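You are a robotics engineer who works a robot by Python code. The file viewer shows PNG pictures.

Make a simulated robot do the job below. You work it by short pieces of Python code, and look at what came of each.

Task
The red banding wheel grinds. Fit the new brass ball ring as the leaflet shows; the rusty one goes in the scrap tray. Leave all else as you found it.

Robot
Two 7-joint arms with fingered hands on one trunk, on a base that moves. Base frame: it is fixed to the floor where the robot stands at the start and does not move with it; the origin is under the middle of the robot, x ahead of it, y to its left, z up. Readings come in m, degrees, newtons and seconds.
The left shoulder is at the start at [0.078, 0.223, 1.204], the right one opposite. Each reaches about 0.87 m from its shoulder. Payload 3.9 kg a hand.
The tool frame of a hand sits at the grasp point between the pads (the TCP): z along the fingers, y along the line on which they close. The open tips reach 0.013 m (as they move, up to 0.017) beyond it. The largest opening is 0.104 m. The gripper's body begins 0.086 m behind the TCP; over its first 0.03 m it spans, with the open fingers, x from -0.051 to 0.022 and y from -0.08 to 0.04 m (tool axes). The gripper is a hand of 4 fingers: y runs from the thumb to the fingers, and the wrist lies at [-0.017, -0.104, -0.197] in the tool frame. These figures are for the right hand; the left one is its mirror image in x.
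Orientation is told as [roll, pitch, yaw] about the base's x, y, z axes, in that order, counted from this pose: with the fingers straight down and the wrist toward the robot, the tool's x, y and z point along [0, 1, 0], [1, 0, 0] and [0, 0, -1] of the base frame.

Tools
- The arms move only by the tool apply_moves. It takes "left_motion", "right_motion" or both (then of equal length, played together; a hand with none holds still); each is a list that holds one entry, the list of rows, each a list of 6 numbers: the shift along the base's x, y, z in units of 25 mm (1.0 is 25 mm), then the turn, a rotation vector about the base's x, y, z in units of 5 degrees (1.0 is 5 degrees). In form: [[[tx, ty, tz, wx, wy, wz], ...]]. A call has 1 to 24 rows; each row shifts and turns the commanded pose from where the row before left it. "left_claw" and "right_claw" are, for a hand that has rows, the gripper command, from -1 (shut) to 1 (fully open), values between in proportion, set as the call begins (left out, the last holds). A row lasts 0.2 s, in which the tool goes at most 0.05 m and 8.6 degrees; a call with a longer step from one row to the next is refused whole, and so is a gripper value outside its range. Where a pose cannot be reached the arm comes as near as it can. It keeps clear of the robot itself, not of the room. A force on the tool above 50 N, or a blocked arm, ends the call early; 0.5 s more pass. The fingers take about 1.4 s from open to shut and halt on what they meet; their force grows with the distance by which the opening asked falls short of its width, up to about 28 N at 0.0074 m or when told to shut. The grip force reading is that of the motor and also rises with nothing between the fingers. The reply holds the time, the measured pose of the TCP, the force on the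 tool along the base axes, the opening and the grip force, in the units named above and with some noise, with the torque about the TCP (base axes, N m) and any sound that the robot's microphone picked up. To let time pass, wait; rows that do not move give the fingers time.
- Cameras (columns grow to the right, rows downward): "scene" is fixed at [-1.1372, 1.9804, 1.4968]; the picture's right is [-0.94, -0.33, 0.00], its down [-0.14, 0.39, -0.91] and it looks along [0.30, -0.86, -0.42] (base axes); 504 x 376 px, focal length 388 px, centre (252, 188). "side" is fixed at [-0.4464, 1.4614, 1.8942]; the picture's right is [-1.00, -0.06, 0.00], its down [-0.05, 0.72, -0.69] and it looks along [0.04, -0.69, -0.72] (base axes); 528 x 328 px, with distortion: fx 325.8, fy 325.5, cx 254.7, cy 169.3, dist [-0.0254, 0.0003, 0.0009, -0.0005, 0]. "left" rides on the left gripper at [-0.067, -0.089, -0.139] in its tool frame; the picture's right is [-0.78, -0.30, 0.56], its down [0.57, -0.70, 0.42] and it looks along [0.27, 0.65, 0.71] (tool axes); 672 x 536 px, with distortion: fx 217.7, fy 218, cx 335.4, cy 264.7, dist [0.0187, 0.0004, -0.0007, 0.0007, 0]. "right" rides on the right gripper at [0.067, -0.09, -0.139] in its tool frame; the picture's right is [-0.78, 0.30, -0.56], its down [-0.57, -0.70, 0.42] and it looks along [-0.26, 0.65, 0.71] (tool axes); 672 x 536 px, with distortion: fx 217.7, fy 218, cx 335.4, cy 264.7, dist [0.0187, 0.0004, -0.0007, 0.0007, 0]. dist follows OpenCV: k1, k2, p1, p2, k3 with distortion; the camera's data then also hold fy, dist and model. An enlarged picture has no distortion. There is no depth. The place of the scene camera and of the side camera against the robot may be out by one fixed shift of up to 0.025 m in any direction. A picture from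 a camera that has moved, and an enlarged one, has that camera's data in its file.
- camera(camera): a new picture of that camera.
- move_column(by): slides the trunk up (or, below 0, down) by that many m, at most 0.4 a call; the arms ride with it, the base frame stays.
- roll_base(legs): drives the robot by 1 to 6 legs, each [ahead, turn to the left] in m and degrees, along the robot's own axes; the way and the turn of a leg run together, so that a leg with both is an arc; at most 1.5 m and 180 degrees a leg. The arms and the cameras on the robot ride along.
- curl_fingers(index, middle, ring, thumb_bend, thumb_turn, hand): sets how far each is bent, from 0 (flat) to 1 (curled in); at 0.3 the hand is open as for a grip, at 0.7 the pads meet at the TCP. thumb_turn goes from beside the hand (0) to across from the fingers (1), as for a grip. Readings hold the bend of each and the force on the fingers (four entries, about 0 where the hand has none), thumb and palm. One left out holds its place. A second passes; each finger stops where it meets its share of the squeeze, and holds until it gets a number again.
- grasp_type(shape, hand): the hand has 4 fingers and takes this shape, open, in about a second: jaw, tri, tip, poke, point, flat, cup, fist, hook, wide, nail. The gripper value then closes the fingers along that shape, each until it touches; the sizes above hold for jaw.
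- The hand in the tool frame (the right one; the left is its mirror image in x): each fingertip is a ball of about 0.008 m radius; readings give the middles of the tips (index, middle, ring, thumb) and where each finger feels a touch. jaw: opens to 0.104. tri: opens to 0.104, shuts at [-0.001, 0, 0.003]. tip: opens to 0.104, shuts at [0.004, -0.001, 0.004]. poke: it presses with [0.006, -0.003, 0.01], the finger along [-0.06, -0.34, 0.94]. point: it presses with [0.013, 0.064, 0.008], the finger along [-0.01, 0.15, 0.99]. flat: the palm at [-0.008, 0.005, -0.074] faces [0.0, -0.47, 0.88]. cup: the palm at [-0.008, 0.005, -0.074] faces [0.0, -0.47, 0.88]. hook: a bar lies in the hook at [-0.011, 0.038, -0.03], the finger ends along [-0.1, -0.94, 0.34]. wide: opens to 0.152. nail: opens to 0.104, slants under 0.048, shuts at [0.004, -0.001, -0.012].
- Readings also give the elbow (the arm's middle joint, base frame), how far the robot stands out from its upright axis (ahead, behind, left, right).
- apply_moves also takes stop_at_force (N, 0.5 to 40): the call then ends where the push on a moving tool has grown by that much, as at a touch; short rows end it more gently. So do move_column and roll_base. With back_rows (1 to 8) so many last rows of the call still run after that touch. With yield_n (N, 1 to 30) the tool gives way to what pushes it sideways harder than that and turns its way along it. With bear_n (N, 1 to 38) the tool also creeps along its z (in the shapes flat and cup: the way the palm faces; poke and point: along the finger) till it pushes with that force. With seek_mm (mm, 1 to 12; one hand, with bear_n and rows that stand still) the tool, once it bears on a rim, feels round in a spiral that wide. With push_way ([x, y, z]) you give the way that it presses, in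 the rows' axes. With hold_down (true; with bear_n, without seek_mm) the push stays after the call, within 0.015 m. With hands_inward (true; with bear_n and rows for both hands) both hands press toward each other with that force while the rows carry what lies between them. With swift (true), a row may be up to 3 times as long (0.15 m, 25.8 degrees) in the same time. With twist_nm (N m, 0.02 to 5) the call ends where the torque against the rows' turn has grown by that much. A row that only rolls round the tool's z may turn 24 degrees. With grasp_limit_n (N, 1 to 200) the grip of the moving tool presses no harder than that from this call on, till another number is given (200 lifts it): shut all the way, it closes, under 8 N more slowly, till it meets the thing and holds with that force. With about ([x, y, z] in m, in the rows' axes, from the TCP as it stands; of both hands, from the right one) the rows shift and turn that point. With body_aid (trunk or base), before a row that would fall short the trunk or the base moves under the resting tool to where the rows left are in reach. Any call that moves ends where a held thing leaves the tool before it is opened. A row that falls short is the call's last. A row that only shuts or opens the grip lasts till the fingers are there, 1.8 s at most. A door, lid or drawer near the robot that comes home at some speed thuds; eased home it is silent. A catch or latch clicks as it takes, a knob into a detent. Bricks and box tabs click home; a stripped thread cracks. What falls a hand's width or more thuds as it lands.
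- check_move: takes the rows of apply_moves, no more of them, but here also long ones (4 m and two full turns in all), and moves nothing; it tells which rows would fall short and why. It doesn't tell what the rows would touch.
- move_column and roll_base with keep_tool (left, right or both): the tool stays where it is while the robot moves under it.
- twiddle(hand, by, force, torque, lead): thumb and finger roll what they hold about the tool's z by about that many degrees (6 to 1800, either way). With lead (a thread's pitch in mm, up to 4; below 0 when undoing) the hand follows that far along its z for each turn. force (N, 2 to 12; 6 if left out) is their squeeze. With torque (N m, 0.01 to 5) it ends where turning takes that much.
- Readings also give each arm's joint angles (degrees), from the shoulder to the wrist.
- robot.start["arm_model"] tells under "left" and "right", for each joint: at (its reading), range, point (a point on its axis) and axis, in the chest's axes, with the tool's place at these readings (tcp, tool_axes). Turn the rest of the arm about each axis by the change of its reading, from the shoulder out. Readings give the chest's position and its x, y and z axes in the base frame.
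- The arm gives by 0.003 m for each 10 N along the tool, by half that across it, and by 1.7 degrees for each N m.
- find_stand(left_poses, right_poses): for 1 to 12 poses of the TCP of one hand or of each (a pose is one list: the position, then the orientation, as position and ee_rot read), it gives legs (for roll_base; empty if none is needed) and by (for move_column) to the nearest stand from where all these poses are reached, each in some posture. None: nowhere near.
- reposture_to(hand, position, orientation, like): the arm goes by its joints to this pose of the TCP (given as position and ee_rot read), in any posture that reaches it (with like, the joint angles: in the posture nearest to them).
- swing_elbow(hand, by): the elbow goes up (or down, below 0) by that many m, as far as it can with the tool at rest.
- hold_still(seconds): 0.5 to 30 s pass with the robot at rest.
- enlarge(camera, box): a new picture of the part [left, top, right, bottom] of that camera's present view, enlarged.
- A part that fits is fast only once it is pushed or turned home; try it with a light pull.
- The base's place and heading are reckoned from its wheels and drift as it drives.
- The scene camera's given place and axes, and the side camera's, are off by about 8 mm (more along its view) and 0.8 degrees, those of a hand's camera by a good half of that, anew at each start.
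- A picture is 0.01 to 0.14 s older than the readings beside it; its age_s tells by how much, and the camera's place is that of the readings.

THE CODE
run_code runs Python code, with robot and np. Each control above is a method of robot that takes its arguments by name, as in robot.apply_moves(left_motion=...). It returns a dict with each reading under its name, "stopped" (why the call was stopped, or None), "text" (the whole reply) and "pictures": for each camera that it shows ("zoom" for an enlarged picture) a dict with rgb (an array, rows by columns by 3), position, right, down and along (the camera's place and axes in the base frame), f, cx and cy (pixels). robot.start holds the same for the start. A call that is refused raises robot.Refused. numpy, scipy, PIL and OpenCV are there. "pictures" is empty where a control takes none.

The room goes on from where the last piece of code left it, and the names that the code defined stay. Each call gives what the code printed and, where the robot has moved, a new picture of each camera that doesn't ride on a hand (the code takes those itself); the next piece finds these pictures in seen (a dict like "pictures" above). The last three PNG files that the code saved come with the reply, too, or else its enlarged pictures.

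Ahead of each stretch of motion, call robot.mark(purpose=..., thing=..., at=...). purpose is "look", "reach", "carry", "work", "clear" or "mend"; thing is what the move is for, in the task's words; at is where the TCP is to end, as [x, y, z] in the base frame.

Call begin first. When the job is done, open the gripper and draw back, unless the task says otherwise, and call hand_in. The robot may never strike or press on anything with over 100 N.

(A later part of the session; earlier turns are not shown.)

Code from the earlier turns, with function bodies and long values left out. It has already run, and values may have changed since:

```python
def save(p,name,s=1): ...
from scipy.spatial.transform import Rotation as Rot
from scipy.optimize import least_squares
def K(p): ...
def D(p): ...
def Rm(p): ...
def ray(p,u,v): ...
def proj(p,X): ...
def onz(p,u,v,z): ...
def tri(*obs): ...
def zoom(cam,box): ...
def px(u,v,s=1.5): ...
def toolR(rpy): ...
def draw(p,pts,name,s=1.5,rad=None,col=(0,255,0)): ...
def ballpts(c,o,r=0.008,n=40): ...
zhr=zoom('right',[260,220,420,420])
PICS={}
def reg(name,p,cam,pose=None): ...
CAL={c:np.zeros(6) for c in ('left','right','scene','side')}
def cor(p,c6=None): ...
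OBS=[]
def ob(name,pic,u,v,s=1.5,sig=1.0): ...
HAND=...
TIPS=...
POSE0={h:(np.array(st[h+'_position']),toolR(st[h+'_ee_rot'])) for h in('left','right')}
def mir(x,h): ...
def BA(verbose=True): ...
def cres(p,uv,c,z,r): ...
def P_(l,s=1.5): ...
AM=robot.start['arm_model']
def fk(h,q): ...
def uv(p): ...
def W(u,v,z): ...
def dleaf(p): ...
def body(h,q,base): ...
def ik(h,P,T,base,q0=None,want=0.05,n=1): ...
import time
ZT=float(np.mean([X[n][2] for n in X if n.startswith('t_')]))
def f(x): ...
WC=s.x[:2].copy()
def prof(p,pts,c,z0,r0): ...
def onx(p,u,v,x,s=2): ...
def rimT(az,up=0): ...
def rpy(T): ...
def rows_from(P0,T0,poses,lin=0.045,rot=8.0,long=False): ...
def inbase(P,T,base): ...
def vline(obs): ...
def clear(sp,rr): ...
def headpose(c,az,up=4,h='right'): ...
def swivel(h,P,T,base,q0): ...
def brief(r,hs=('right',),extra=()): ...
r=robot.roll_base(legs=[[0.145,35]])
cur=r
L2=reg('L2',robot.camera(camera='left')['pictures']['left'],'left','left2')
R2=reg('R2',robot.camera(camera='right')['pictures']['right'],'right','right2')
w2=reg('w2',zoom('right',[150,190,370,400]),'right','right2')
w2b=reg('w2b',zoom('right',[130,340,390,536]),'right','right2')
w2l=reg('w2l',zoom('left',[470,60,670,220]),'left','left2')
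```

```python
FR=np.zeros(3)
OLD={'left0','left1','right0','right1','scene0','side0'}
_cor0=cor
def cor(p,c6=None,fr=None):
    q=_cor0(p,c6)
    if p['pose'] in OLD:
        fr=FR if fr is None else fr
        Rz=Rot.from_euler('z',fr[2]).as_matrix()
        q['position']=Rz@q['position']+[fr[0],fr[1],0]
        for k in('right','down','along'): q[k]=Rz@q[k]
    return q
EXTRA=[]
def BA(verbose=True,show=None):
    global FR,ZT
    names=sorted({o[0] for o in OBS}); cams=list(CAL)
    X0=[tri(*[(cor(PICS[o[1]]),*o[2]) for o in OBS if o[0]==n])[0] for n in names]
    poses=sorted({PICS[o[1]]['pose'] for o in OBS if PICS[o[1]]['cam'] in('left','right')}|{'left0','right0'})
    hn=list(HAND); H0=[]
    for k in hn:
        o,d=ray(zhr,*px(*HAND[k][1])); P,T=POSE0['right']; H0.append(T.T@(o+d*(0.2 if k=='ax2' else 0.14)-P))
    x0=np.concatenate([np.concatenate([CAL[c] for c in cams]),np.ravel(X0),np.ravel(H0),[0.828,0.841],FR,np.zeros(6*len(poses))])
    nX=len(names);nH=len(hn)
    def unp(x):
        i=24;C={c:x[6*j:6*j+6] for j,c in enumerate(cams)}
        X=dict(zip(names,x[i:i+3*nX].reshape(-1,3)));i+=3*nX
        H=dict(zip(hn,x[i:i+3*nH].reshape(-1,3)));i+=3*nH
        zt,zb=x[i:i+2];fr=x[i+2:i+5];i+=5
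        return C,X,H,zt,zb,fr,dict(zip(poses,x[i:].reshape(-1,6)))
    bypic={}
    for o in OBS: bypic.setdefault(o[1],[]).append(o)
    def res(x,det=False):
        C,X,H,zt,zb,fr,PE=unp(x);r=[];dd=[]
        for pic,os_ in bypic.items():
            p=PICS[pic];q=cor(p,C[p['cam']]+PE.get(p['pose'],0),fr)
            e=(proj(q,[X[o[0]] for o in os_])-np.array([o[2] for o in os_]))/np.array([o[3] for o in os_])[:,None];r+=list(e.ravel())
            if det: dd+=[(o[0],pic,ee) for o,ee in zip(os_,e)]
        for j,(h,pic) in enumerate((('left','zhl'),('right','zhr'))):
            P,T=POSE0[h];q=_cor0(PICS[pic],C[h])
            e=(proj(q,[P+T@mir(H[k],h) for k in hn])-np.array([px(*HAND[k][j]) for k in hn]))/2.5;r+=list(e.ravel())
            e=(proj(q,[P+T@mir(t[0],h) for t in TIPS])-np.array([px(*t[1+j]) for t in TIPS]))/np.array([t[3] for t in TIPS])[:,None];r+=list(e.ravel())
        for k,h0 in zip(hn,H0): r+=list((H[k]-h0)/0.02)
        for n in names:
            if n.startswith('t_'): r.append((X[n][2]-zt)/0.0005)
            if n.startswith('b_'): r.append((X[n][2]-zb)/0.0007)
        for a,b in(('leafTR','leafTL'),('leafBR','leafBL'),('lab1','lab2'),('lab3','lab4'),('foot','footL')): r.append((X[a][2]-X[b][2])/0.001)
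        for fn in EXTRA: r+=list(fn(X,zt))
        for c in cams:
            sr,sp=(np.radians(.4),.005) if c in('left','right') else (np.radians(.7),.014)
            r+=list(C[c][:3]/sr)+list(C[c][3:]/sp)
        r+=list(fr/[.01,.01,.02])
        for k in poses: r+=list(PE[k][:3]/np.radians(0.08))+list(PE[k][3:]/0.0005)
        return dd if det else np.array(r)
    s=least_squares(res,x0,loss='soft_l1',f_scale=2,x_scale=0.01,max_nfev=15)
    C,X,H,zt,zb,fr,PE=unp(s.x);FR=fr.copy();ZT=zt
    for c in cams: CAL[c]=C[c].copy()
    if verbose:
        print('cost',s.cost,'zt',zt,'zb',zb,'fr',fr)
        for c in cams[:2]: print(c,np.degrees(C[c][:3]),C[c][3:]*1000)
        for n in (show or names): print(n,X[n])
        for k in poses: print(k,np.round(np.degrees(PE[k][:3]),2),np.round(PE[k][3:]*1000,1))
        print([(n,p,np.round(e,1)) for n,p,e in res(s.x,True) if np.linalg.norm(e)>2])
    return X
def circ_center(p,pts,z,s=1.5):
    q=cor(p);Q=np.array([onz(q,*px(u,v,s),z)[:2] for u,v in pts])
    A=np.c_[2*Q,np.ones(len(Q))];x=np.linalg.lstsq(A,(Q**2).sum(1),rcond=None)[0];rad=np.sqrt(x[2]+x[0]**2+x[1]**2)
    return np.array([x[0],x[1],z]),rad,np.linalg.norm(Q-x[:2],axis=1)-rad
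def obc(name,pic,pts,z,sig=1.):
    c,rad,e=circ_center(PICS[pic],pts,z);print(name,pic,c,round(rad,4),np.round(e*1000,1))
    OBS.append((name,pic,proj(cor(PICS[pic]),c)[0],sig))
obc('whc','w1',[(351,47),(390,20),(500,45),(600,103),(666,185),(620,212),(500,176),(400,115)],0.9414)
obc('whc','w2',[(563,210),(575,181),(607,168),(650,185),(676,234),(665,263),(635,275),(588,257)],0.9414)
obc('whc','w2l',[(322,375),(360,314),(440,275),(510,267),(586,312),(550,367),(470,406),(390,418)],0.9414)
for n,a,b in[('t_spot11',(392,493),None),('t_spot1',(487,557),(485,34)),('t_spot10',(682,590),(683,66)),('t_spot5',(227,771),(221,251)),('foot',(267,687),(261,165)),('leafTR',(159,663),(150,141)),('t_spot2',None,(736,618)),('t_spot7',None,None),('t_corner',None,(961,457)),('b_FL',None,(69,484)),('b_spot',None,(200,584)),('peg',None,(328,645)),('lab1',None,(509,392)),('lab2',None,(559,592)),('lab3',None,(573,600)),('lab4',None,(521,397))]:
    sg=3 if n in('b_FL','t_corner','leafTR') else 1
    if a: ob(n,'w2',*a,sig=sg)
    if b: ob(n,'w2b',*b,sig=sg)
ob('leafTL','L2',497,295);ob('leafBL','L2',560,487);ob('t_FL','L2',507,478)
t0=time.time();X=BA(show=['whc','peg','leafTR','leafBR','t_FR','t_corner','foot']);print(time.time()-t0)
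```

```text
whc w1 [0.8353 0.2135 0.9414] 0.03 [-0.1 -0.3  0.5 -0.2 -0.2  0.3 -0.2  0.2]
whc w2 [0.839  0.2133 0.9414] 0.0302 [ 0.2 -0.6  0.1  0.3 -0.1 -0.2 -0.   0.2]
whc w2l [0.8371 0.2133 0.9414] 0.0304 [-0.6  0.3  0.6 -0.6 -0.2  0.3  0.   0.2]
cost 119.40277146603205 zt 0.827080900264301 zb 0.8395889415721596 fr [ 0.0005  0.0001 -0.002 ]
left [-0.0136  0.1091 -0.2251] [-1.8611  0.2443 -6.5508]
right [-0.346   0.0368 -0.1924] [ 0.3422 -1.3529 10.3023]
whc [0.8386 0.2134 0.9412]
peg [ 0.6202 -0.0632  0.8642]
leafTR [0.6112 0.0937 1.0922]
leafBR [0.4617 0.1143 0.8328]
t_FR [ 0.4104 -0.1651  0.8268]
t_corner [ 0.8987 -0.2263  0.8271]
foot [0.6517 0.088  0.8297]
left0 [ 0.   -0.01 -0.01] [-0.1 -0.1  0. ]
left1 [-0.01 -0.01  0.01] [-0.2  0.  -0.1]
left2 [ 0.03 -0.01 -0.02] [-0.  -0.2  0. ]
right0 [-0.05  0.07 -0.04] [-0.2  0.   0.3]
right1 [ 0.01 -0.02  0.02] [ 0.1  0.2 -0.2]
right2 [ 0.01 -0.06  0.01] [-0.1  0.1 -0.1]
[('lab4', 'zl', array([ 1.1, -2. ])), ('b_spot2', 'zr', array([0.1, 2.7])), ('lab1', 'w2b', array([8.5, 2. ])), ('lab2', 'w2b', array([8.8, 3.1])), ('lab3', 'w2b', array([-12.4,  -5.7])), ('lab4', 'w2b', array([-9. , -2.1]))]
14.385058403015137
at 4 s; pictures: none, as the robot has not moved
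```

```python
OBS[:]=[o for o in OBS if not(o[1]=='w2b' and o[0].startswith('lab'))]
X=BA(show=['whc','peg'])
WC=X['whc'][:2].copy();LF=[X['leafBR'],X['leafBL'],X['leafTR']];TO=X['t_FR'][:2].copy();ang=np.radians(-7.7);U=np.array([np.cos(ang),np.sin(ang),0]);V=np.array([-np.sin(ang),np.cos(ang),0])
print(circ_center(w2,[(441,190),(470,115),(560,79),(660,105),(740,190),(764,265)],X['whc'][2]))
HS=[([x,y,z],r_) for x in(.011,-.011,-.035) for y,z,r_ in((.06,.003,.009),(.058,-.035,.012),(.025,-.075,.016))]+[([0,-.06,0],.009),([0,-.05,-.03],.013),([0,-.035,-.08],.017),([-.015,-.02,-.1],.035),([-.017,-.055,-.13],.045),([-.017,-.104,-.197],.06),([.067,-.09,-.139],.028)]
def obst(sp,rr):
    w=uv(sp)
    dw=np.hypot(np.maximum(np.linalg.norm(sp[:,:2]-WC,axis=1)-0.085,0),np.maximum(sp[:,2]-0.942,0))-rr
    dt=np.linalg.norm(np.maximum(np.abs(w-[0.322,0.129,0.85])-[0.053,0.063,0.026],0),axis=1)-rr
    return np.r_[clear(sp,rr),dw.min(),dt.min()]
def getbase(r): return (*r['chest position'][:2],r['robot x, y, heading'][2],r['chest position'][2])
def pose(r,h): return np.array(r[h+'_position']),toolR(r[h+'_ee_rot'])
def play(P,T,rows):
    out=[]
    for x in rows:
        P=P+np.array(x[:3])*0.025;T=Rot.from_rotvec(np.radians(np.array(x[3:])*5)).as_matrix()@T;out.append((P,T))
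    return out
def sim(h,r,rows,step=2):
    base=getbase(r);q=np.array(r[h+'_joint angles'],float);rg=np.array(AM[h]['range'])
    print('   leaf back right table wheel tray | arm-leaf')
    for i,(P,T) in enumerate(play(*pose(r,h),rows)):
        qq=q.copy()
        def f(q):
            p,t,pts=fk(h,q);Rb=Rot.from_euler('z',base[2],degrees=True).as_matrix()
            return np.r_[(Rb@p+[base[0],base[1],base[3]]-P)*1000,Rot.from_matrix(Rb@t@T.T).as_rotvec()*300,(q-qq)*.02]
        s=least_squares(f,np.clip(q,rg[:,0]+.1,rg[:,1]-.1),bounds=(rg[:,0],rg[:,1]),max_nfev=20);q=s.x
        if i%step==step-1 or i==len(rows)-1:
            sp=np.array([P+T@mir(a,h) for a,b in HS]);rr=np.array([b for a,b in HS])
            p,t,pts,s2,r2=body(h,q,base)
            print(i,np.round(P,3),np.round(obst(sp,rr),3),np.round(clear(s2[:16],r2[:16])[0],3),np.round(q),np.round(pts[3],2),round(np.linalg.norm(s.fun[:6]),1))
def path(P0,T0,ctrl,T1,n,Tmid=None,ease=False,r0=0.,r1=1.):
    pts=np.array([P0]+list(ctrl),float);rows=[];Pp,Tp=np.array(P0),T0
    from math import comb
    m=len(pts)-1;w=Rot.from_matrix(T1@T0.T).as_rotvec()
    for i in range(1,n+1):
        s=i/n
        if ease: s=0.5*s+0.5*(3*s*s-2*s**3)
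        P=sum(comb(m,k)*s**k*(1-s)**(m-k)*pts[k] for k in range(m+1))
        a=np.clip((i/n-r0)/(r1-r0),0,1)
        T=Rot.from_rotvec(w*a).as_matrix()@T0
        rows.append([float(v) for v in np.r_[(P-Pp)/0.025,np.degrees(Rot.from_matrix(T@Tp.T).as_rotvec())/5]]);Pp,Tp=P,T
    mx=np.array(rows);assert np.linalg.norm(mx[:,:3],axis=1).max()<1.99 and np.linalg.norm(mx[:,3:],axis=1).max()<1.71,(np.linalg.norm(mx[:,:3],axis=1).max(),np.linalg.norm(mx[:,3:],axis=1).max())
    return rows
CH=np.array([-0.012,0.024,0.047])
Pg,Tg=headpose([*WC,0.937],60,up=3)
pre=Pg-0.075*Tg[:,2]+[0,0,-0.004]
P0,T0=pose(cur,'right')
rows=path(P0,T0,[[0.76,0.08,1.10],pre+[0,-0.005,0.03],pre],Tg,22)
sim('right',cur,rows);print(robot.check_move(right_motion=[rows])['text'])
```

```text
cost 33.52598066247867 zt 0.8270775757656356 zb 0.8395937042216429 fr [ 0.0006  0.     -0.0019]
left [-0.0209  0.1077 -0.2209] [-1.8657  0.2076 -6.5869]
right [-0.35    0.0298 -0.1955] [ 0.3608 -1.355  10.3376]
whc [0.8386 0.2134 0.9412]
peg [ 0.6202 -0.0633  0.8643]
left0 [ 0.   -0.01 -0.01] [-0.1 -0.1  0. ]
left1 [-0.01 -0.01  0.01] [-0.2 -0.  -0.1]
left2 [ 0.03 -0.   -0.01] [-0.  -0.2  0. ]
right0 [-0.05  0.06 -0.03] [-0.2  0.   0.3]
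right1 [ 0.02 -0.02  0.02] [ 0.1  0.2 -0.2]
right2 [ 0.   -0.06  0.01] [-0.1  0.1 -0.1]
[('b_spot2', 'zr', array([0.1, 2.7]))]
(array([0.8381, 0.2134, 0.9412]), np.float64(0.08469654539674219), array([ 0.    , -0.    , -0.0004,  0.0011, -0.0013,  0.0006]))
   leaf back right table wheel tray | arm-leaf
1 [0.721 0.077 1.129] [0.072 0.131 0.406 0.28  0.176 0.249] 0.159 [  10.   21.   10.  131.   26. -106.   24.] [ 0.45 -0.14  1.07] 0.0
3 [0.733 0.079 1.113] [0.069 0.117 0.396 0.253 0.154 0.222] 0.149 [  11.   17.   14.  127.   26. -105.   32.] [ 0.44 -0.12  1.07] 0.0
5 [0.745 0.081 1.094] [0.071 0.109 0.385 0.224 0.13  0.193] 0.139 [  11.   12.   18.  123.   26. -104.   40.] [ 0.43 -0.1   1.06] 0.0
7 [0.755 0.084 1.074] [0.079 0.103 0.374 0.193 0.106 0.165] 0.129 [  12.    8.   22.  119.   26. -102.   47.] [ 0.42 -0.09  1.06] 0.0
9 [0.763 0.087 1.052] [0.091 0.095 0.364 0.163 0.082 0.14 ] 0.121 [ 12.   3.  27. 115.  26. -99.  55.] [ 0.41 -0.07  1.06] 0.0
11 [0.771 0.089 1.031] [0.106 0.093 0.355 0.134 0.061 0.115] 0.114 [ 12.  -1.  31. 112.  26. -97.  63.] [ 0.4  -0.05  1.05] 0.0
13 [0.777 0.092 1.011] [0.121 0.096 0.349 0.109 0.043 0.09 ] 0.109 [ 13.  -6.  35. 110.  27. -94.  70.] [ 0.38 -0.03  1.05] 0.0
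15 [0.781 0.095 0.992] [0.131 0.101 0.345 0.087 0.034 0.076] 0.105 [ 14. -10.  40. 108.  27. -90.  79.] [ 0.37 -0.02  1.06] 0.0
17 [0.785 0.097 0.975] [0.129 0.099 0.345 0.07  0.032 0.066] 0.099 [ 14. -15.  44. 107.  27. -87.  87.] [ 0.36 -0.    1.06] 0.0
19 [0.787 0.099 0.961] [0.126 0.105 0.347 0.059 0.029 0.06 ] 0.092 [ 15. -19.  48. 106.  27. -84.  96.] [0.35 0.02 1.07] 0.0
21 [0.787 0.101 0.951] [0.117 0.117 0.354 0.052 0.023 0.052] 0.087 [ 15. -23.  50. 106.  27. -80. 107.] [0.34 0.03 1.07] 0.0
every row is in reach
right fingertips at the last pose, as now bent (base frame): [[0.802, 0.101, 0.892], [0.783, 0.113, 0.891], [0.76, 0.122, 0.891], [0.787, 0.1, 1.011]]
at 4 s; pictures: scene, side
```

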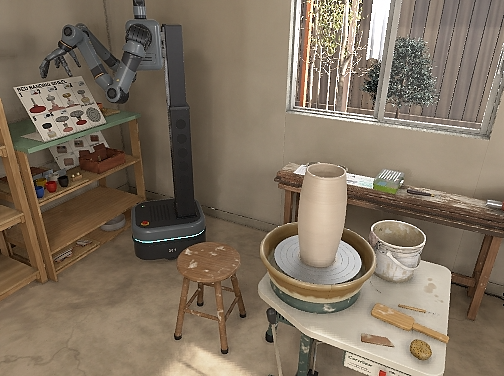

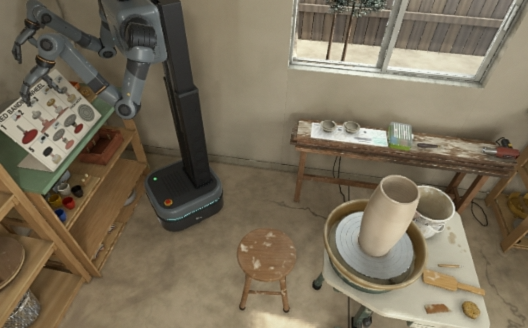

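```python
robot.mark(purpose='reach',thing='head of the red banding wheel',at=[float(v) for v in Pg])
r=robot.apply_moves(right_motion=[rows],right_claw=0.1); brief(r); cur=r
R3=reg('R3',robot.camera(camera='right')['pictures']['right'],'right','right3'); save(R3,'r.png',1.5)
print(pre,rpy(Tg))
```

```text
t 9.3 stopped: None
  right position [0.7879, 0.1011, 0.9507]
  right ee_rot [-176.9, 86.9, 63.3]
  right force [-0.1, 0.2, -0.2]
  right ft_torque [-0.01, 0.01, 0.05]
  right grip_width 0.0582
  right bend [0.48, 0.48, 0.48, 0.47, 1.0]
  right finger forces [0.0, 0.1, 0.0, 0.0, 0.0, 0.0]
  right fingertips [[0.0101, 0.0369, 0.0044], [-0.0111, 0.0364, 0.0046], [-0.0332, 0.0373, 0.0001], [-0.0006, -0.0368, 0.0034]]
  right joint angles [-10.8, 11.4, 11.1, 108.1, 48.6, -54.5, 137.1]
  right elbow [0.3372, -0.1653, 1.0493]
  base [0.1337, 0.0459, 35.7] [0.1352, 0.043, 1.3319]
  + right joints allow a turn about the tool's z of [110.0, -360.0]
[0.7874 0.1008 0.9506] [-180.   87.   60.]
at 9 s; pictures: scene, side, r.png
```

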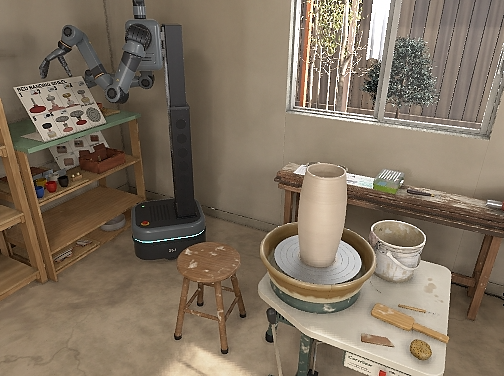

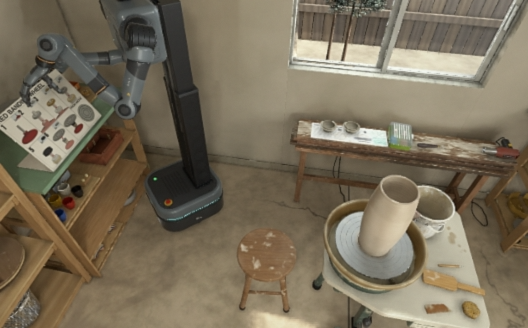

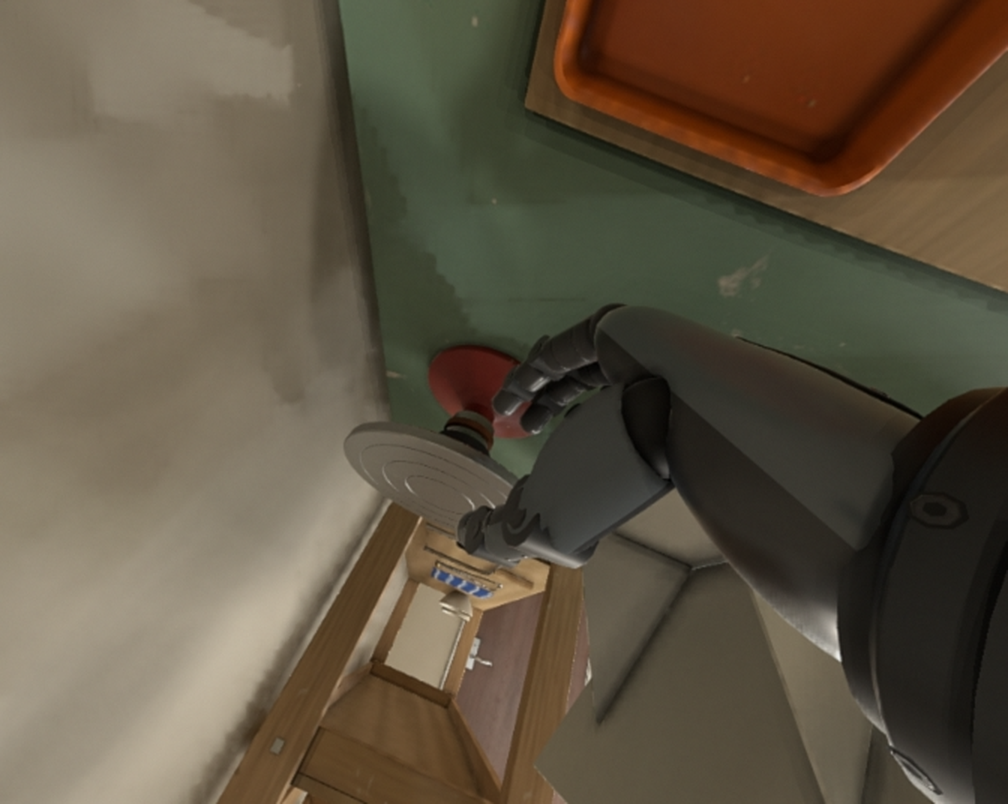

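```python
w3=reg('w3',zoom('right',[222,222,382,372]),'right','right3'); save(w3,'a.png',1.5)
w3b=reg('w3b',zoom('right',[280,0,640,290]),'right','right3'); save(w3b,'b.png',1.5)
def cpts(c,z,r,n=90): return [np.array([c[0]+r*np.cos(t),c[1]+r*np.sin(t),z]) for t in np.linspace(0,2*np.pi,n,endpoint=False)]
q=cor(w3);P,T=pose(cur,'right');pp=cpts(WC,0.9412,0.03)+cpts(WC,0.9412,0.0845)+cpts(WC,ZT,0.065)
for t in cur['right_fingertips']: pp+=ballpts(P+T@np.array(t),q['position'])
draw(q,pp,'c.png')
```

```text
at 9 s; pictures: a.png, b.png, c.png
```

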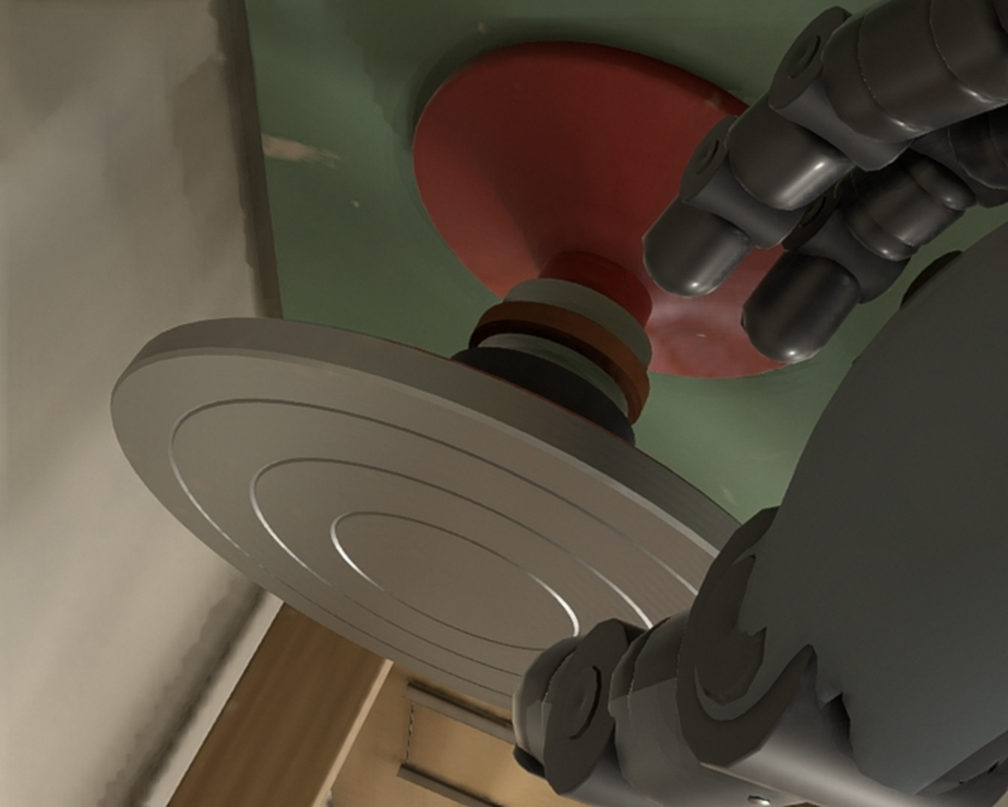

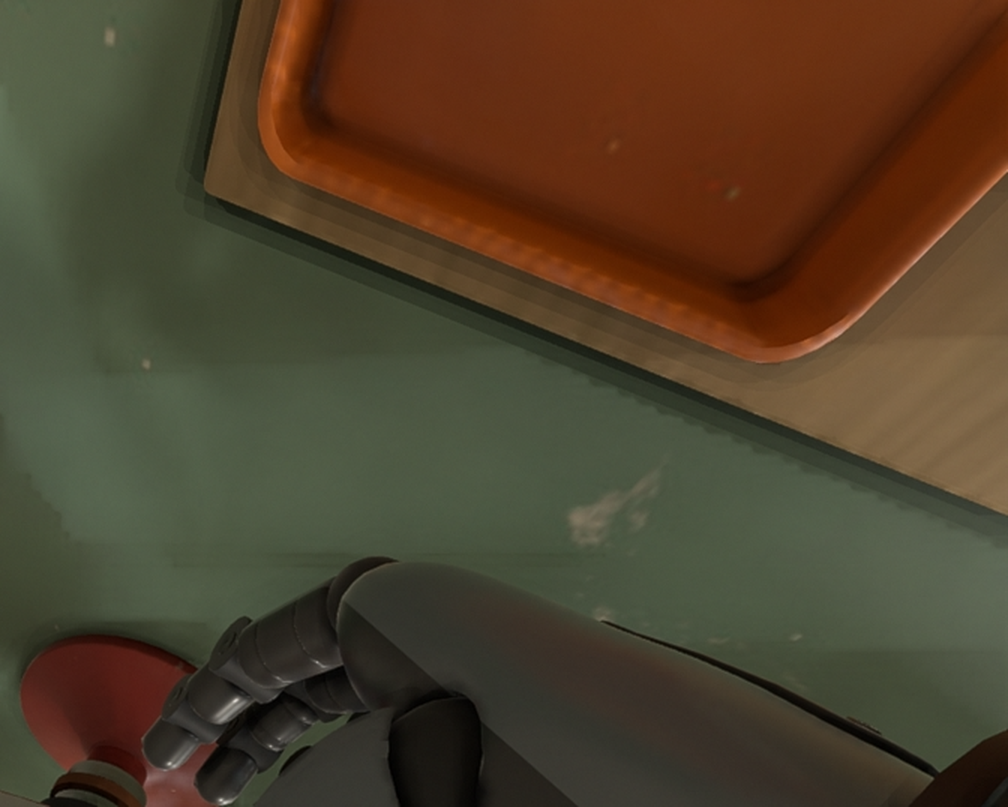

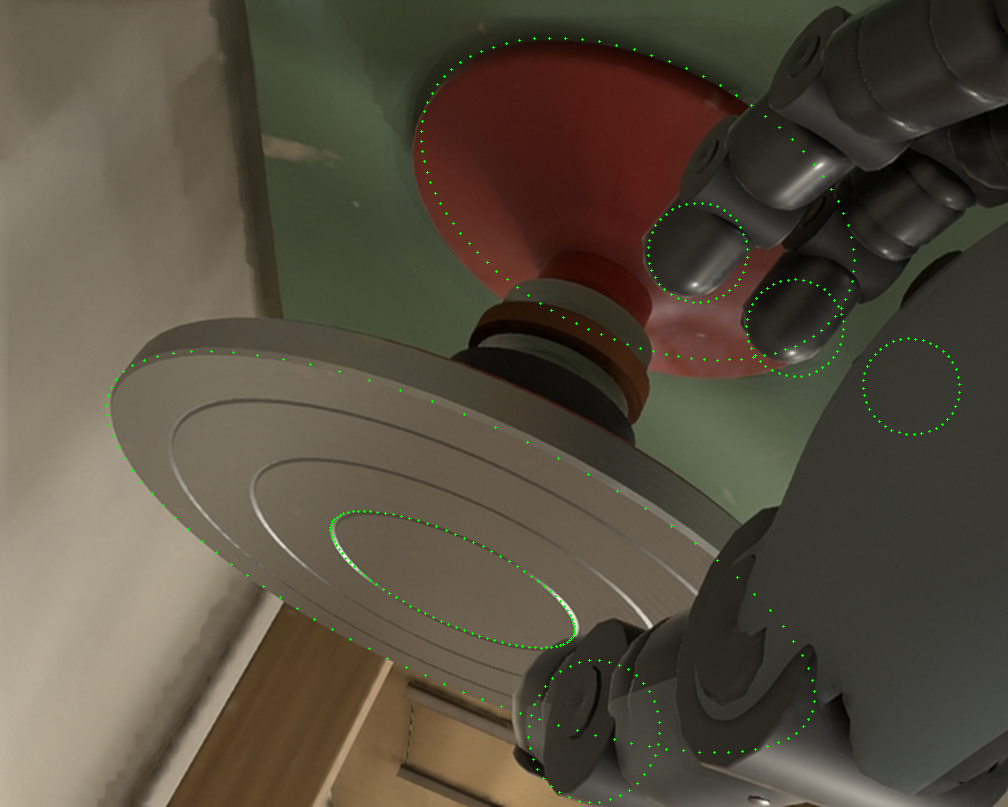

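```python
obc('whc','w3',[(333,532),(345,515),(375,513),(450,532),(520,568),(565,605),(577,630),(545,649),(470,636),(400,606),(355,572)],0.9412)
ob('t_spot12','w3',481,28);ob('t_spot7','w3b',110,37);ob('t_spot10','w3b',146,364);ob('t_spot5','w3b',796,637)
X=BA(show=['whc','peg','t_spot12']);WC=X['whc'][:2].copy()
q=cor(w3);P,T=pose(cur,'right')
print('PIP',onx(q,802,52,.0205,1.5),'DIP',onx(q,706,155,.0195,1.5))
print('plate bottom',prof(q,[(150,338),(200,320),(260,317),(350,329),(450,358),(560,405),(660,466),(738,525)],WC,0.933,0.085))
print('plate top',prof(q,[(111,405),(135,365),(200,351),(350,369),(500,421),(620,483),(715,556),(150,492),(260,585),(400,662)],WC,0.941,0.085))
print('collar bottom',prof(q,[(455,356),(480,347),(520,350),(570,372),(610,402),(633,433)],WC,0.894,0.026))
print('washer2 bottom',prof(q,[(484,339),(510,333),(550,341),(590,362),(620,392),(629,410)],WC,0.885,0.021))
print('ring bottom',prof(q,[(485,312),(515,301),(560,306),(600,325),(630,350),(648,380)],WC,0.877,0.024))
print('ring top',prof(q,[(473,333),(505,320),(550,325),(595,347),(625,375),(640,402)],WC,0.883,0.024))
print('washer1 bottom',prof(q,[(512,288),(540,278),(580,284),(620,307),(645,335),(651,355)],WC,0.867,0.021))
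print('neck bottom',prof(q,[(548,262),(575,251),(610,259),(640,281),(651,302)],WC,0.853,0.016))
```

```text
whc w3 [0.8386 0.2153 0.9412] 0.031 [-1.4 -0.5 -0.1  0.6  0.6  0.5 -0.2 -1.5 -0.2  1.8  0.2]
cost 154.88233386208162 zt 0.8275477854965866 zb 0.8399927670848683 fr [ 0.0005  0.0018 -0.0041]
left [-0.0845  0.0319 -0.2585] [-1.1282  0.2008 -7.1764]
right [-0.2479  0.1681 -0.2267] [-0.618  -0.9234  9.2671]
whc [0.8383 0.2137 0.9417]
peg [ 0.6192 -0.0627  0.8647]
t_spot12 [0.8817 0.1564 0.8272]
left0 [-0.01 -0.01  0.  ] [-0.2 -0.  -0. ]
left1 [-0.02  0.    0.02] [-0.1  0.  -0. ]
left2 [ 0.05 -0.02 -0.03] [-0.1 -0.3  0. ]
right0 [-0.06  0.05 -0.04] [-0.3  0.   0.5]
right1 [-0.01 -0.06  0.03] [ 0.1  0.3 -0.1]
right2 [-0.02 -0.09  0.06] [-0.2  0.1 -0.2]
right3 [ 0.05  0.05 -0.05] [-0.2  0.1 -0.2]
[('t_spot7', 'zl', array([ 1.3, 12.2])), ('t_spot7', 'zr', array([-15.7,  -1. ])), ('b_spot2', 'zr', array([0.1, 2.7])), ('t_spot7', 'w1b', array([-13.4,   1.6])), ('t_spot7', 'w1l', array([ 1.8, 11.3])), ('t_spot7', 'w3b', array([-10.6,  -1.1]))]
PIP [ 0.0205  0.0507 -0.0289] DIP [ 0.0195  0.0449 -0.0058]
plate bottom (array([0.9333, 0.0852]), array([ 0.5, -0.6, -0.3,  0.6,  1.1,  1.2, -1.1, -1.4]))
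plate top (array([0.941, 0.085]), array([-0.8, -0.4, -1.4,  0.8,  2. ,  2. , -2.1,  1.8,  1.3, -0.5]))
collar bottom (array([0.8934, 0.0255]), array([-0.3,  0.3,  1.1, -0.4, -1.1,  0.3]))
washer2 bottom (array([0.8861, 0.0215]), array([ 0.1,  0.6,  0.4, -0.2, -1. ,  0.1]))
ring bottom (array([0.8773, 0.0237]), array([ 0.4, -0.2,  0.7,  0.1, -0.5, -0.4]))
ring top (array([0.8833, 0.0237]), array([ 0.4, -0.2,  0.9,  0.3, -1. , -0.3]))
washer1 bottom (array([0.8674, 0.0207]), array([ 0.3,  0.3,  0.7, -0.4, -0.9, -0.1]))
neck bottom (array([0.853 , 0.0154]), array([ 0. , -0.1,  0.2, -0.1,  0. ]))
at 9 s; pictures: none, as the robot has not moved
```

```python
OBS[:]=[o for o in OBS if not(o[1]=='w3b' and o[0]=='t_spot7')]
X=BA(show=['whc','peg']);WC=X['whc'][:2].copy()
def tips(r,h): P,T=pose(r,h);return np.array([P+T@np.array(t) for t in r[h+'_fingertips']])
Tg=rimT(60,9);dirn=np.array([np.cos(np.radians(60)),np.sin(np.radians(60)),0])
tipm=np.array([-0.008,0.0367,0.0045])
Pg=np.array([*WC,0.9223])-0.037*dirn-Tg@tipm
P0,T0=pose(cur,'right')
rows=path(P0,T0,[Pg-0.03*dirn,Pg],Tg,8,r1=0.6)
print([np.round((P+T@tipm),4) for P,T in play(P0,T0,rows)])
robot.mark(purpose='reach',thing='head of the red banding wheel',at=[float(v) for v in Pg])
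r=robot.apply_moves(right_motion=[rows],stop_at_force=3); brief(r); cur=r
print(tips(r,'right'))
w4=reg('w4',zoom('right',[200,200,420,420]),'right','right4'); save(w4,'a.png',1.5)
```

```text
cost 34.25419056461658 zt 0.8275635995791927 zb 0.8400314441403316 fr [ 0.0005  0.0004 -0.0021]
left [-0.0057  0.0794 -0.226 ] [-1.6896  0.2554 -6.9025]
right [-0.3289  0.0695 -0.183 ] [ 0.151  -1.3258  9.9159]
whc [0.8382 0.2134 0.9418]
peg [ 0.6199 -0.063   0.8647]
left0 [ 0.   -0.01 -0.01] [-0.1 -0.1  0. ]
left1 [-0.02 -0.01  0.02] [-0.2  0.  -0.1]
left2 [ 0.03 -0.01 -0.02] [-0.  -0.2  0. ]
right0 [-0.05  0.06 -0.03] [-0.2  0.   0.3]
right1 [ 0.01 -0.03  0.02] [ 0.1  0.2 -0.2]
right2 [-0.   -0.07  0.02] [-0.2  0.1 -0. ]
right3 [ 0.01  0.01 -0.01] [-0.  -0.  -0.1]
[('b_spot2', 'zr', array([0.1, 2.7]))]
[array([0.7891, 0.1215, 0.9161]), array([0.794 , 0.1318, 0.9177]), array([0.7988, 0.1417, 0.9192]), array([0.8035, 0.151 , 0.9203]), array([0.808 , 0.1597, 0.9213]), array([0.812 , 0.1674, 0.9219]), array([0.8159, 0.1746, 0.9222]), array([0.8197, 0.1814, 0.9223])]
t 12.8 stopped: None
  right position [0.8216, 0.1698, 0.9582]
  right ee_rot [178.7, 81.2, 58.4]
  right force [-0.7, 0.2, -0.4]
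  right ft_torque [-0.02, -0.01, -0.02]
  right grip_width 0.0582
  right bend [0.48, 0.48, 0.48, 0.47, 1.0]
  right finger forces [0.0, 0.0, 0.0, 0.0, 0.0, 0.0]
  right fingertips [[0.0101, 0.0369, 0.0044], [-0.0111, 0.0364, 0.0046], [-0.0332, 0.0373, 0.0001], [-0.0006, -0.0368, 0.0034]]
  right joint angles [-1.7, 12.2, 5.7, 98.5, 48.3, -45.1, 138.6]
  right elbow [0.3759, -0.1393, 1.0492]
  base [0.1336, 0.0458, 35.8] [0.1353, 0.0431, 1.3314]
  + right joints allow a turn about the tool's z of [100.0, -60.0]
[[0.8355 0.1733 0.9224]
 [0.8172 0.1841 0.9229]
 [0.796  0.1915 0.9212]
 [0.8198 0.1682 0.9951]]
at 13 s; pictures: scene, side, a.png
```

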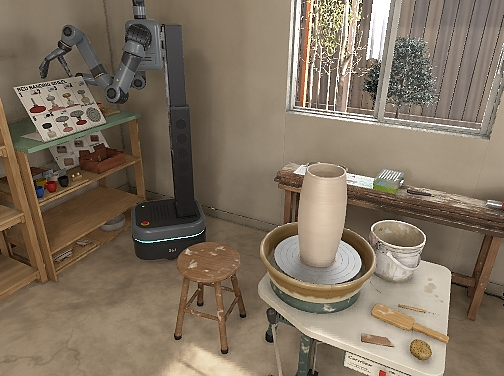

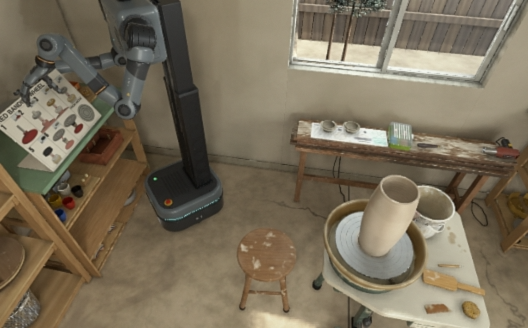

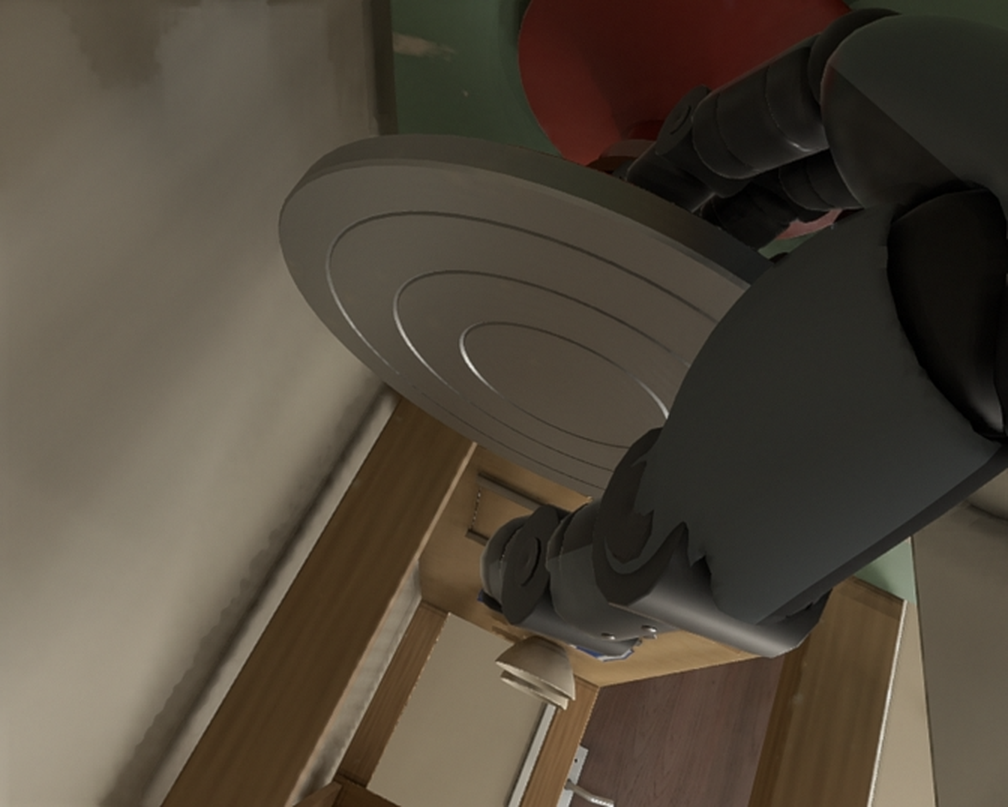

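```python
robot.mark(purpose='reach',thing='head of the red banding wheel',at=[0.8216,0.1698,0.961])
r=robot.apply_moves(right_motion=[[[0,0,0.036,0,0,0]]*4],stop_at_force=1.5); brief(r); cur=r
print(tips(r,'right'))
```

```text
t 13.8 stopped: None
  right position [0.8215, 0.1697, 0.9605]
  right ee_rot [178.7, 81.2, 58.6]
  right force [0.0, -0.1, 0.1]
  right ft_torque [-0.03, 0.0, -0.02]
  right grip_width 0.0582
  right bend [0.48, 0.48, 0.48, 0.47, 1.0]
  right finger forces [0.1, 0.1, 0.1, 0.0, 0.0, 0.1]
  right fingertips [[0.0101, 0.0369, 0.0044], [-0.0111, 0.0364, 0.0046], [-0.0332, 0.0373, 0.0001], [-0.0006, -0.0368, 0.0034]]
  right joint angles [-1.7, 12.2, 5.7, 98.8, 48.0, -45.4, 138.9]
  right elbow [0.3759, -0.1393, 1.0492]
  base [0.1336, 0.0458, 35.8] [0.1353, 0.043, 1.3314]
  + right joints allow a turn about the tool's z of [100.0, -60.0]
[[0.8354 0.1732 0.9247]
 [0.8171 0.184  0.9252]
 [0.7958 0.1913 0.9235]
 [0.8197 0.1681 0.9974]]
at 14 s; pictures: scene, side
```

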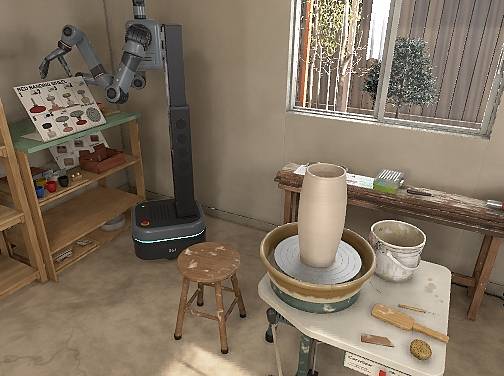

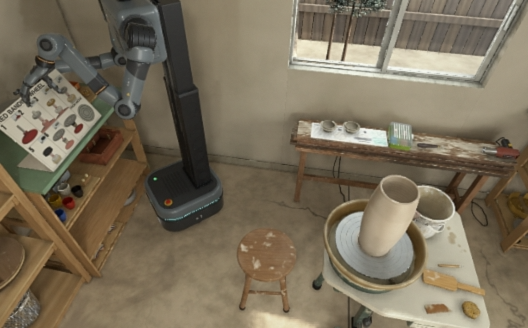

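```python
robot.mark(purpose='reach',thing='head of the red banding wheel',at=[0.8215,0.1697,0.9605])
r=robot.curl_fingers(index=0.55,middle=0.55,ring=0.5,thumb_bend=1.0,hand='right'); brief(r); cur=r
print(tips(r,'right'))
w5=reg('w5',zoom('right',[200,200,420,420]),'right','right5'); save(w5,'a.png',1.5)
```

```text
t 15.1 stopped: None
  right position [0.8225, 0.1708, 0.9618]
  right ee_rot [175.8, 81.7, 55.5]
  right force [-0.6, 0.4, 1.9]
  right ft_torque [-0.48, 0.08, 0.02]
  right grip_width 0.0112
  right bend [0.5, 0.5, 0.5, 0.77, 0.99]
  right finger forces [11.8, 10.0, 0.1, 0.0, 23.5, 0.0]
  right fingertips [[0.0099, 0.0345, 0.0044], [-0.0108, 0.0331, 0.0047], [-0.0315, 0.0332, 0.0], [0.0093, 0.0126, -0.0113]]
  right joint angles [-1.6, 12.2, 5.6, 99.0, 47.0, -45.8, 139.5]
  right elbow [0.3756, -0.1364, 1.0509]
  base [0.1336, 0.0458, 35.8] [0.1342, 0.043, 1.3333]
  + left_mean force [-0.01, -0.1, 0.08]
  + right_mean force [-0.13, 0.14, -0.46]
  + right_touch [[0.0103, 0.0279, 0.0055], [-0.011, 0.0283, 0.0048], None, [0.0092, 0.0181, -0.0111]]
[[0.8361 0.1737 0.9284]
 [0.8182 0.1842 0.9296]
 [0.798  0.1907 0.9286]
 [0.8259 0.1579 0.9478]]
at 15 s; pictures: scene, side, a.png
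```

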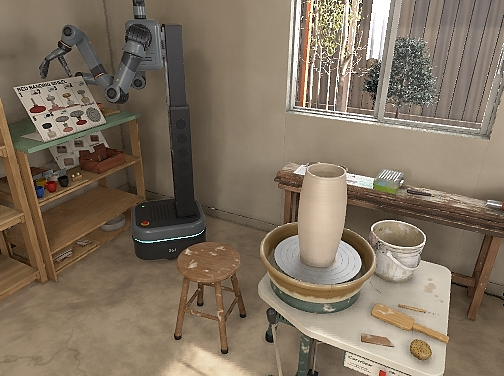

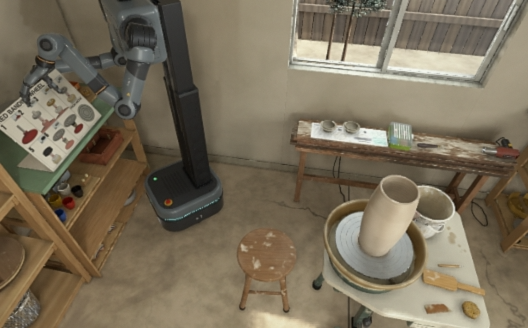

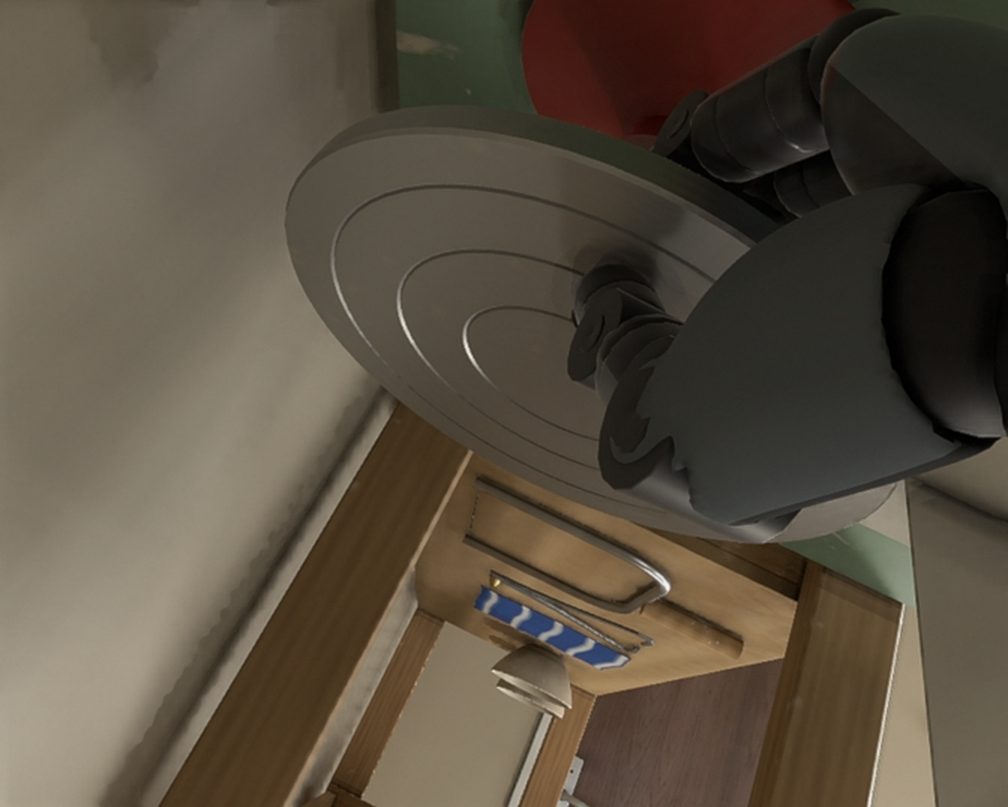

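```python
from scipy import ndimage as ndi
def circ3(c,n,r,t,dz=0):
    n=n/np.linalg.norm(n);a=np.cross(n,[0,1,0.]);a/=np.linalg.norm(a);b=np.cross(n,a)
    return c+dz*n+r*(np.outer(np.cos(t),a)+np.outer(np.sin(t),b))
GR=[0.030,0.050,0.070]
def fitplate(p,c0,n0=(0,0,1.),name=None,widths=(14,8,4,2.5),cor_=True):
    q=cor(p) if cor_ else p
    g=p['rgb'].astype(float).mean(2);gs=ndi.gaussian_filter(g,0.7);med=ndi.median_filter(gs,9)
    ridge=np.abs(gs-med)/(med+5);valid=ndi.minimum_filter(med,7)>0.62*np.percentile(ndi.map_coordinates(med,proj(q,circ3(np.array(c0),np.array(n0,float),0.06,np.linspace(0,6.28,60)))[:,::-1].T,order=1,mode='nearest'),75)
    x=np.r_[c0,np.array(n0[:2])/n0[2]];t=np.linspace(0,2*np.pi,120,endpoint=False)
    def model(x,tt=t): return np.vstack([proj(q,circ3(x[:3],np.array([x[3],x[4],1]),r,tt)) for r in GR])
    for w in widths:
        m=model(x);d=model(x,t+0.01)-m;nn=np.c_[-d[:,1],d[:,0]];nn/=np.linalg.norm(nn,axis=1)[:,None]
        s_=np.arange(-w,w+.01,.25);pts=m[:,None]+s_[None,:,None]*nn[:,None]
        val=ndi.map_coordinates(ridge*valid,[pts[...,1],pts[...,0]],order=1)
        k=val.argmax(1);ok=(val.max(1)>0.06)&(k>0)&(k<len(s_)-1);tg=pts[np.arange(len(k)),k]
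        s=least_squares(lambda x:((model(x)-tg)*nn).sum(1)[ok],x,loss='cauchy',f_scale=max(w/5,.5),x_scale=[.001]*3+[.01]*2);x=s.x
    n=np.array([x[3],x[4],1]);n/=np.linalg.norm(n)
    print('plate',x[:3],'tilt x,y deg',np.degrees(np.arctan(x[3:])),'n',ok.sum(),'mad',np.median(np.abs(s.fun)).round(2))
    if name: draw(q,np.vstack([circ3(x[:3],n,r,t) for r in GR+[0.085]]),name)
    return x[:3],n
fitplate(w2,X['whc']);fitplate(w3,X['whc']);c4,n4=fitplate(w4,X['whc'],name='a.png')
c5,n5=fitplate(w5,X['whc']+[0,0,0.001],(-0.02,-0.04,1),name='b.png')
```

```text
plate [0.8395 0.2137 0.9412] tilt x,y deg [ 0.1418 -0.2674] n 313 mad 0.24
plate [0.8382 0.2142 0.9412] tilt x,y deg [-0.2054 -0.2146] n 252 mad 0.24
plate [0.8383 0.2136 0.9403] tilt x,y deg [-0.2663 -0.1843] n 224 mad 0.23
plate [0.8379 0.2114 0.9424] tilt x,y deg [-0.333  -3.5367] n 199 mad 0.23
at 15 s; pictures: a.png, b.png
```

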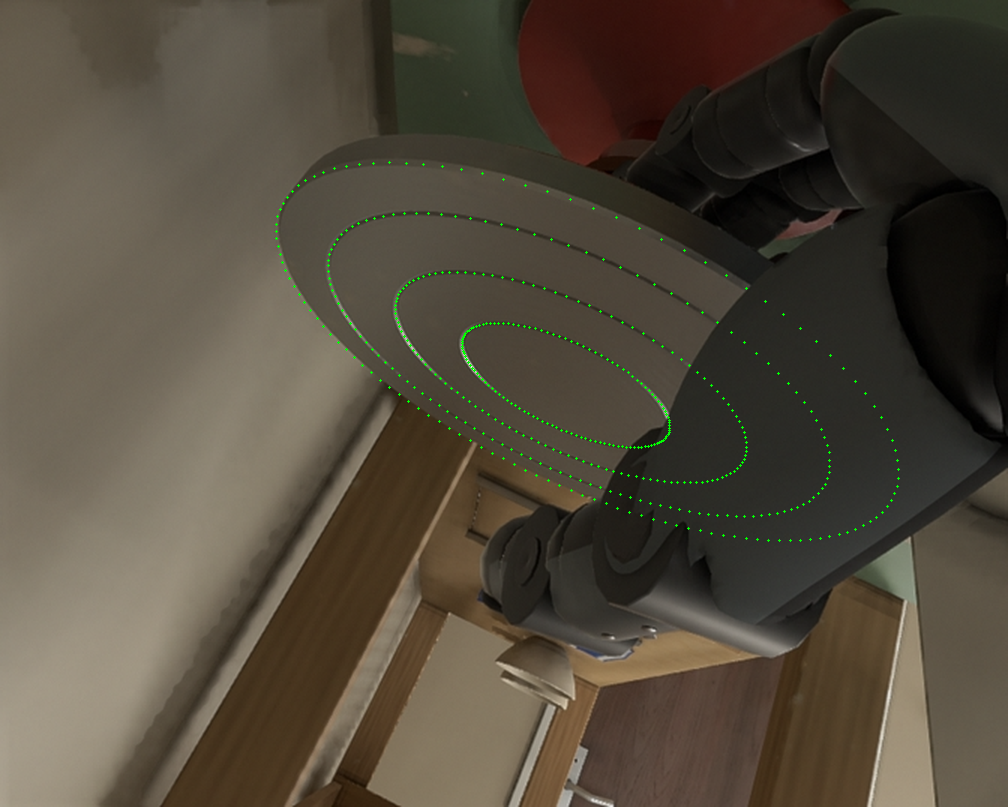

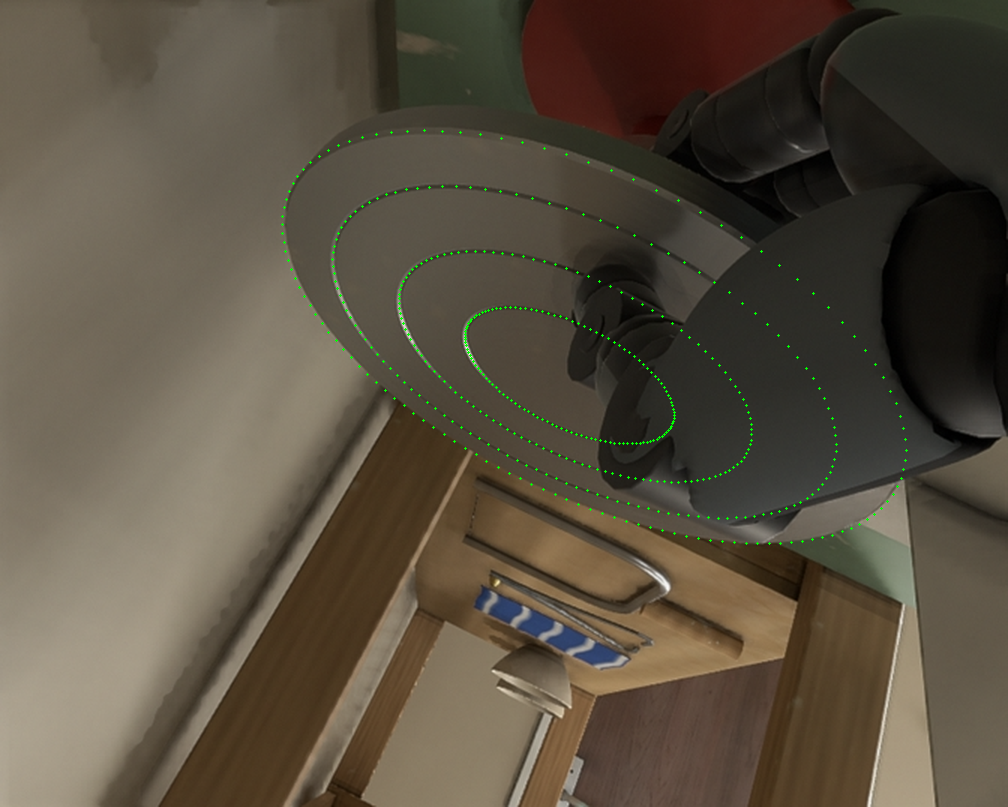

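```python
P0,T0=pose(cur,'right');xr=np.array([np.sin(np.radians(60)),-0.5,0])
piv=np.array([0.827,0.179,0.934])
w=(-12*xr-2*dirn)/8/5
robot.mark(purpose='work',thing='head of the red banding wheel',at=[0.824,0.175,0.961])
r=robot.apply_moves(right_motion=[[[0,0,0,*map(float,w)]]*8],about=[float(v) for v in piv-P0],twist_nm=0.3); brief(r); cur=r
NP=[6]
def shot(box,h='right',name=None):
    n='p%d'%NP[0];NP[0]+=1;p=reg(n,zoom(h,box),h,h+'@%.1f'%cur['time']);p['name']=n;p['rd']=cur
    if name: save(p,name,1.5)
    return p
p=shot([200,200,420,420]);c,n=fitplate(p,c4,name='a.png')
P,T=pose(cur,'right');print('in tool',T.T@(c-P),T.T@n,'pitch',np.degrees(np.arcsin(T[2,2])))
```

```text
t 17.2 stopped: None
  right position [0.8246, 0.1764, 0.9615]
  right ee_rot [36.0, 86.0, -83.8]
  right force [-1.0, 1.8, 0.4]
  right ft_torque [-0.08, -0.07, 0.01]
  right grip_width 0.0111
  right bend [0.5, 0.51, 0.5, 0.77, 0.98]
  right finger forces [15.4, 7.2, 0.0, 0.1, 22.2, 0.1]
  right fingertips [[0.0099, 0.0345, 0.0044], [-0.0106, 0.032, 0.0052], [-0.0315, 0.0332, 0.0], [0.0097, 0.015, -0.014]]
  right joint angles [2.0, 13.1, 3.2, 100.2, 33.9, -56.7, 150.3]
  right elbow [0.3958, -0.1262, 1.0532]
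  base [0.1336, 0.0459, 35.7] [0.1362, 0.0433, 1.3307]
  + right_touch [[0.0094, 0.028, 0.0035], [-0.0104, 0.0272, 0.0041], None, [0.0092, 0.0207, -0.0139]]
  + right joints allow a turn about the tool's z of [70.0, -70.0]
plate [0.838  0.2097 0.9418] tilt x,y deg [ 1.4184 -2.6476] n 229 mad 0.25
in tool [-0.0057  0.0175  0.0367] [ 0.0853 -0.9928 -0.084 ] pitch -3.2351587004453126
at 17 s; pictures: scene, side, a.png
```

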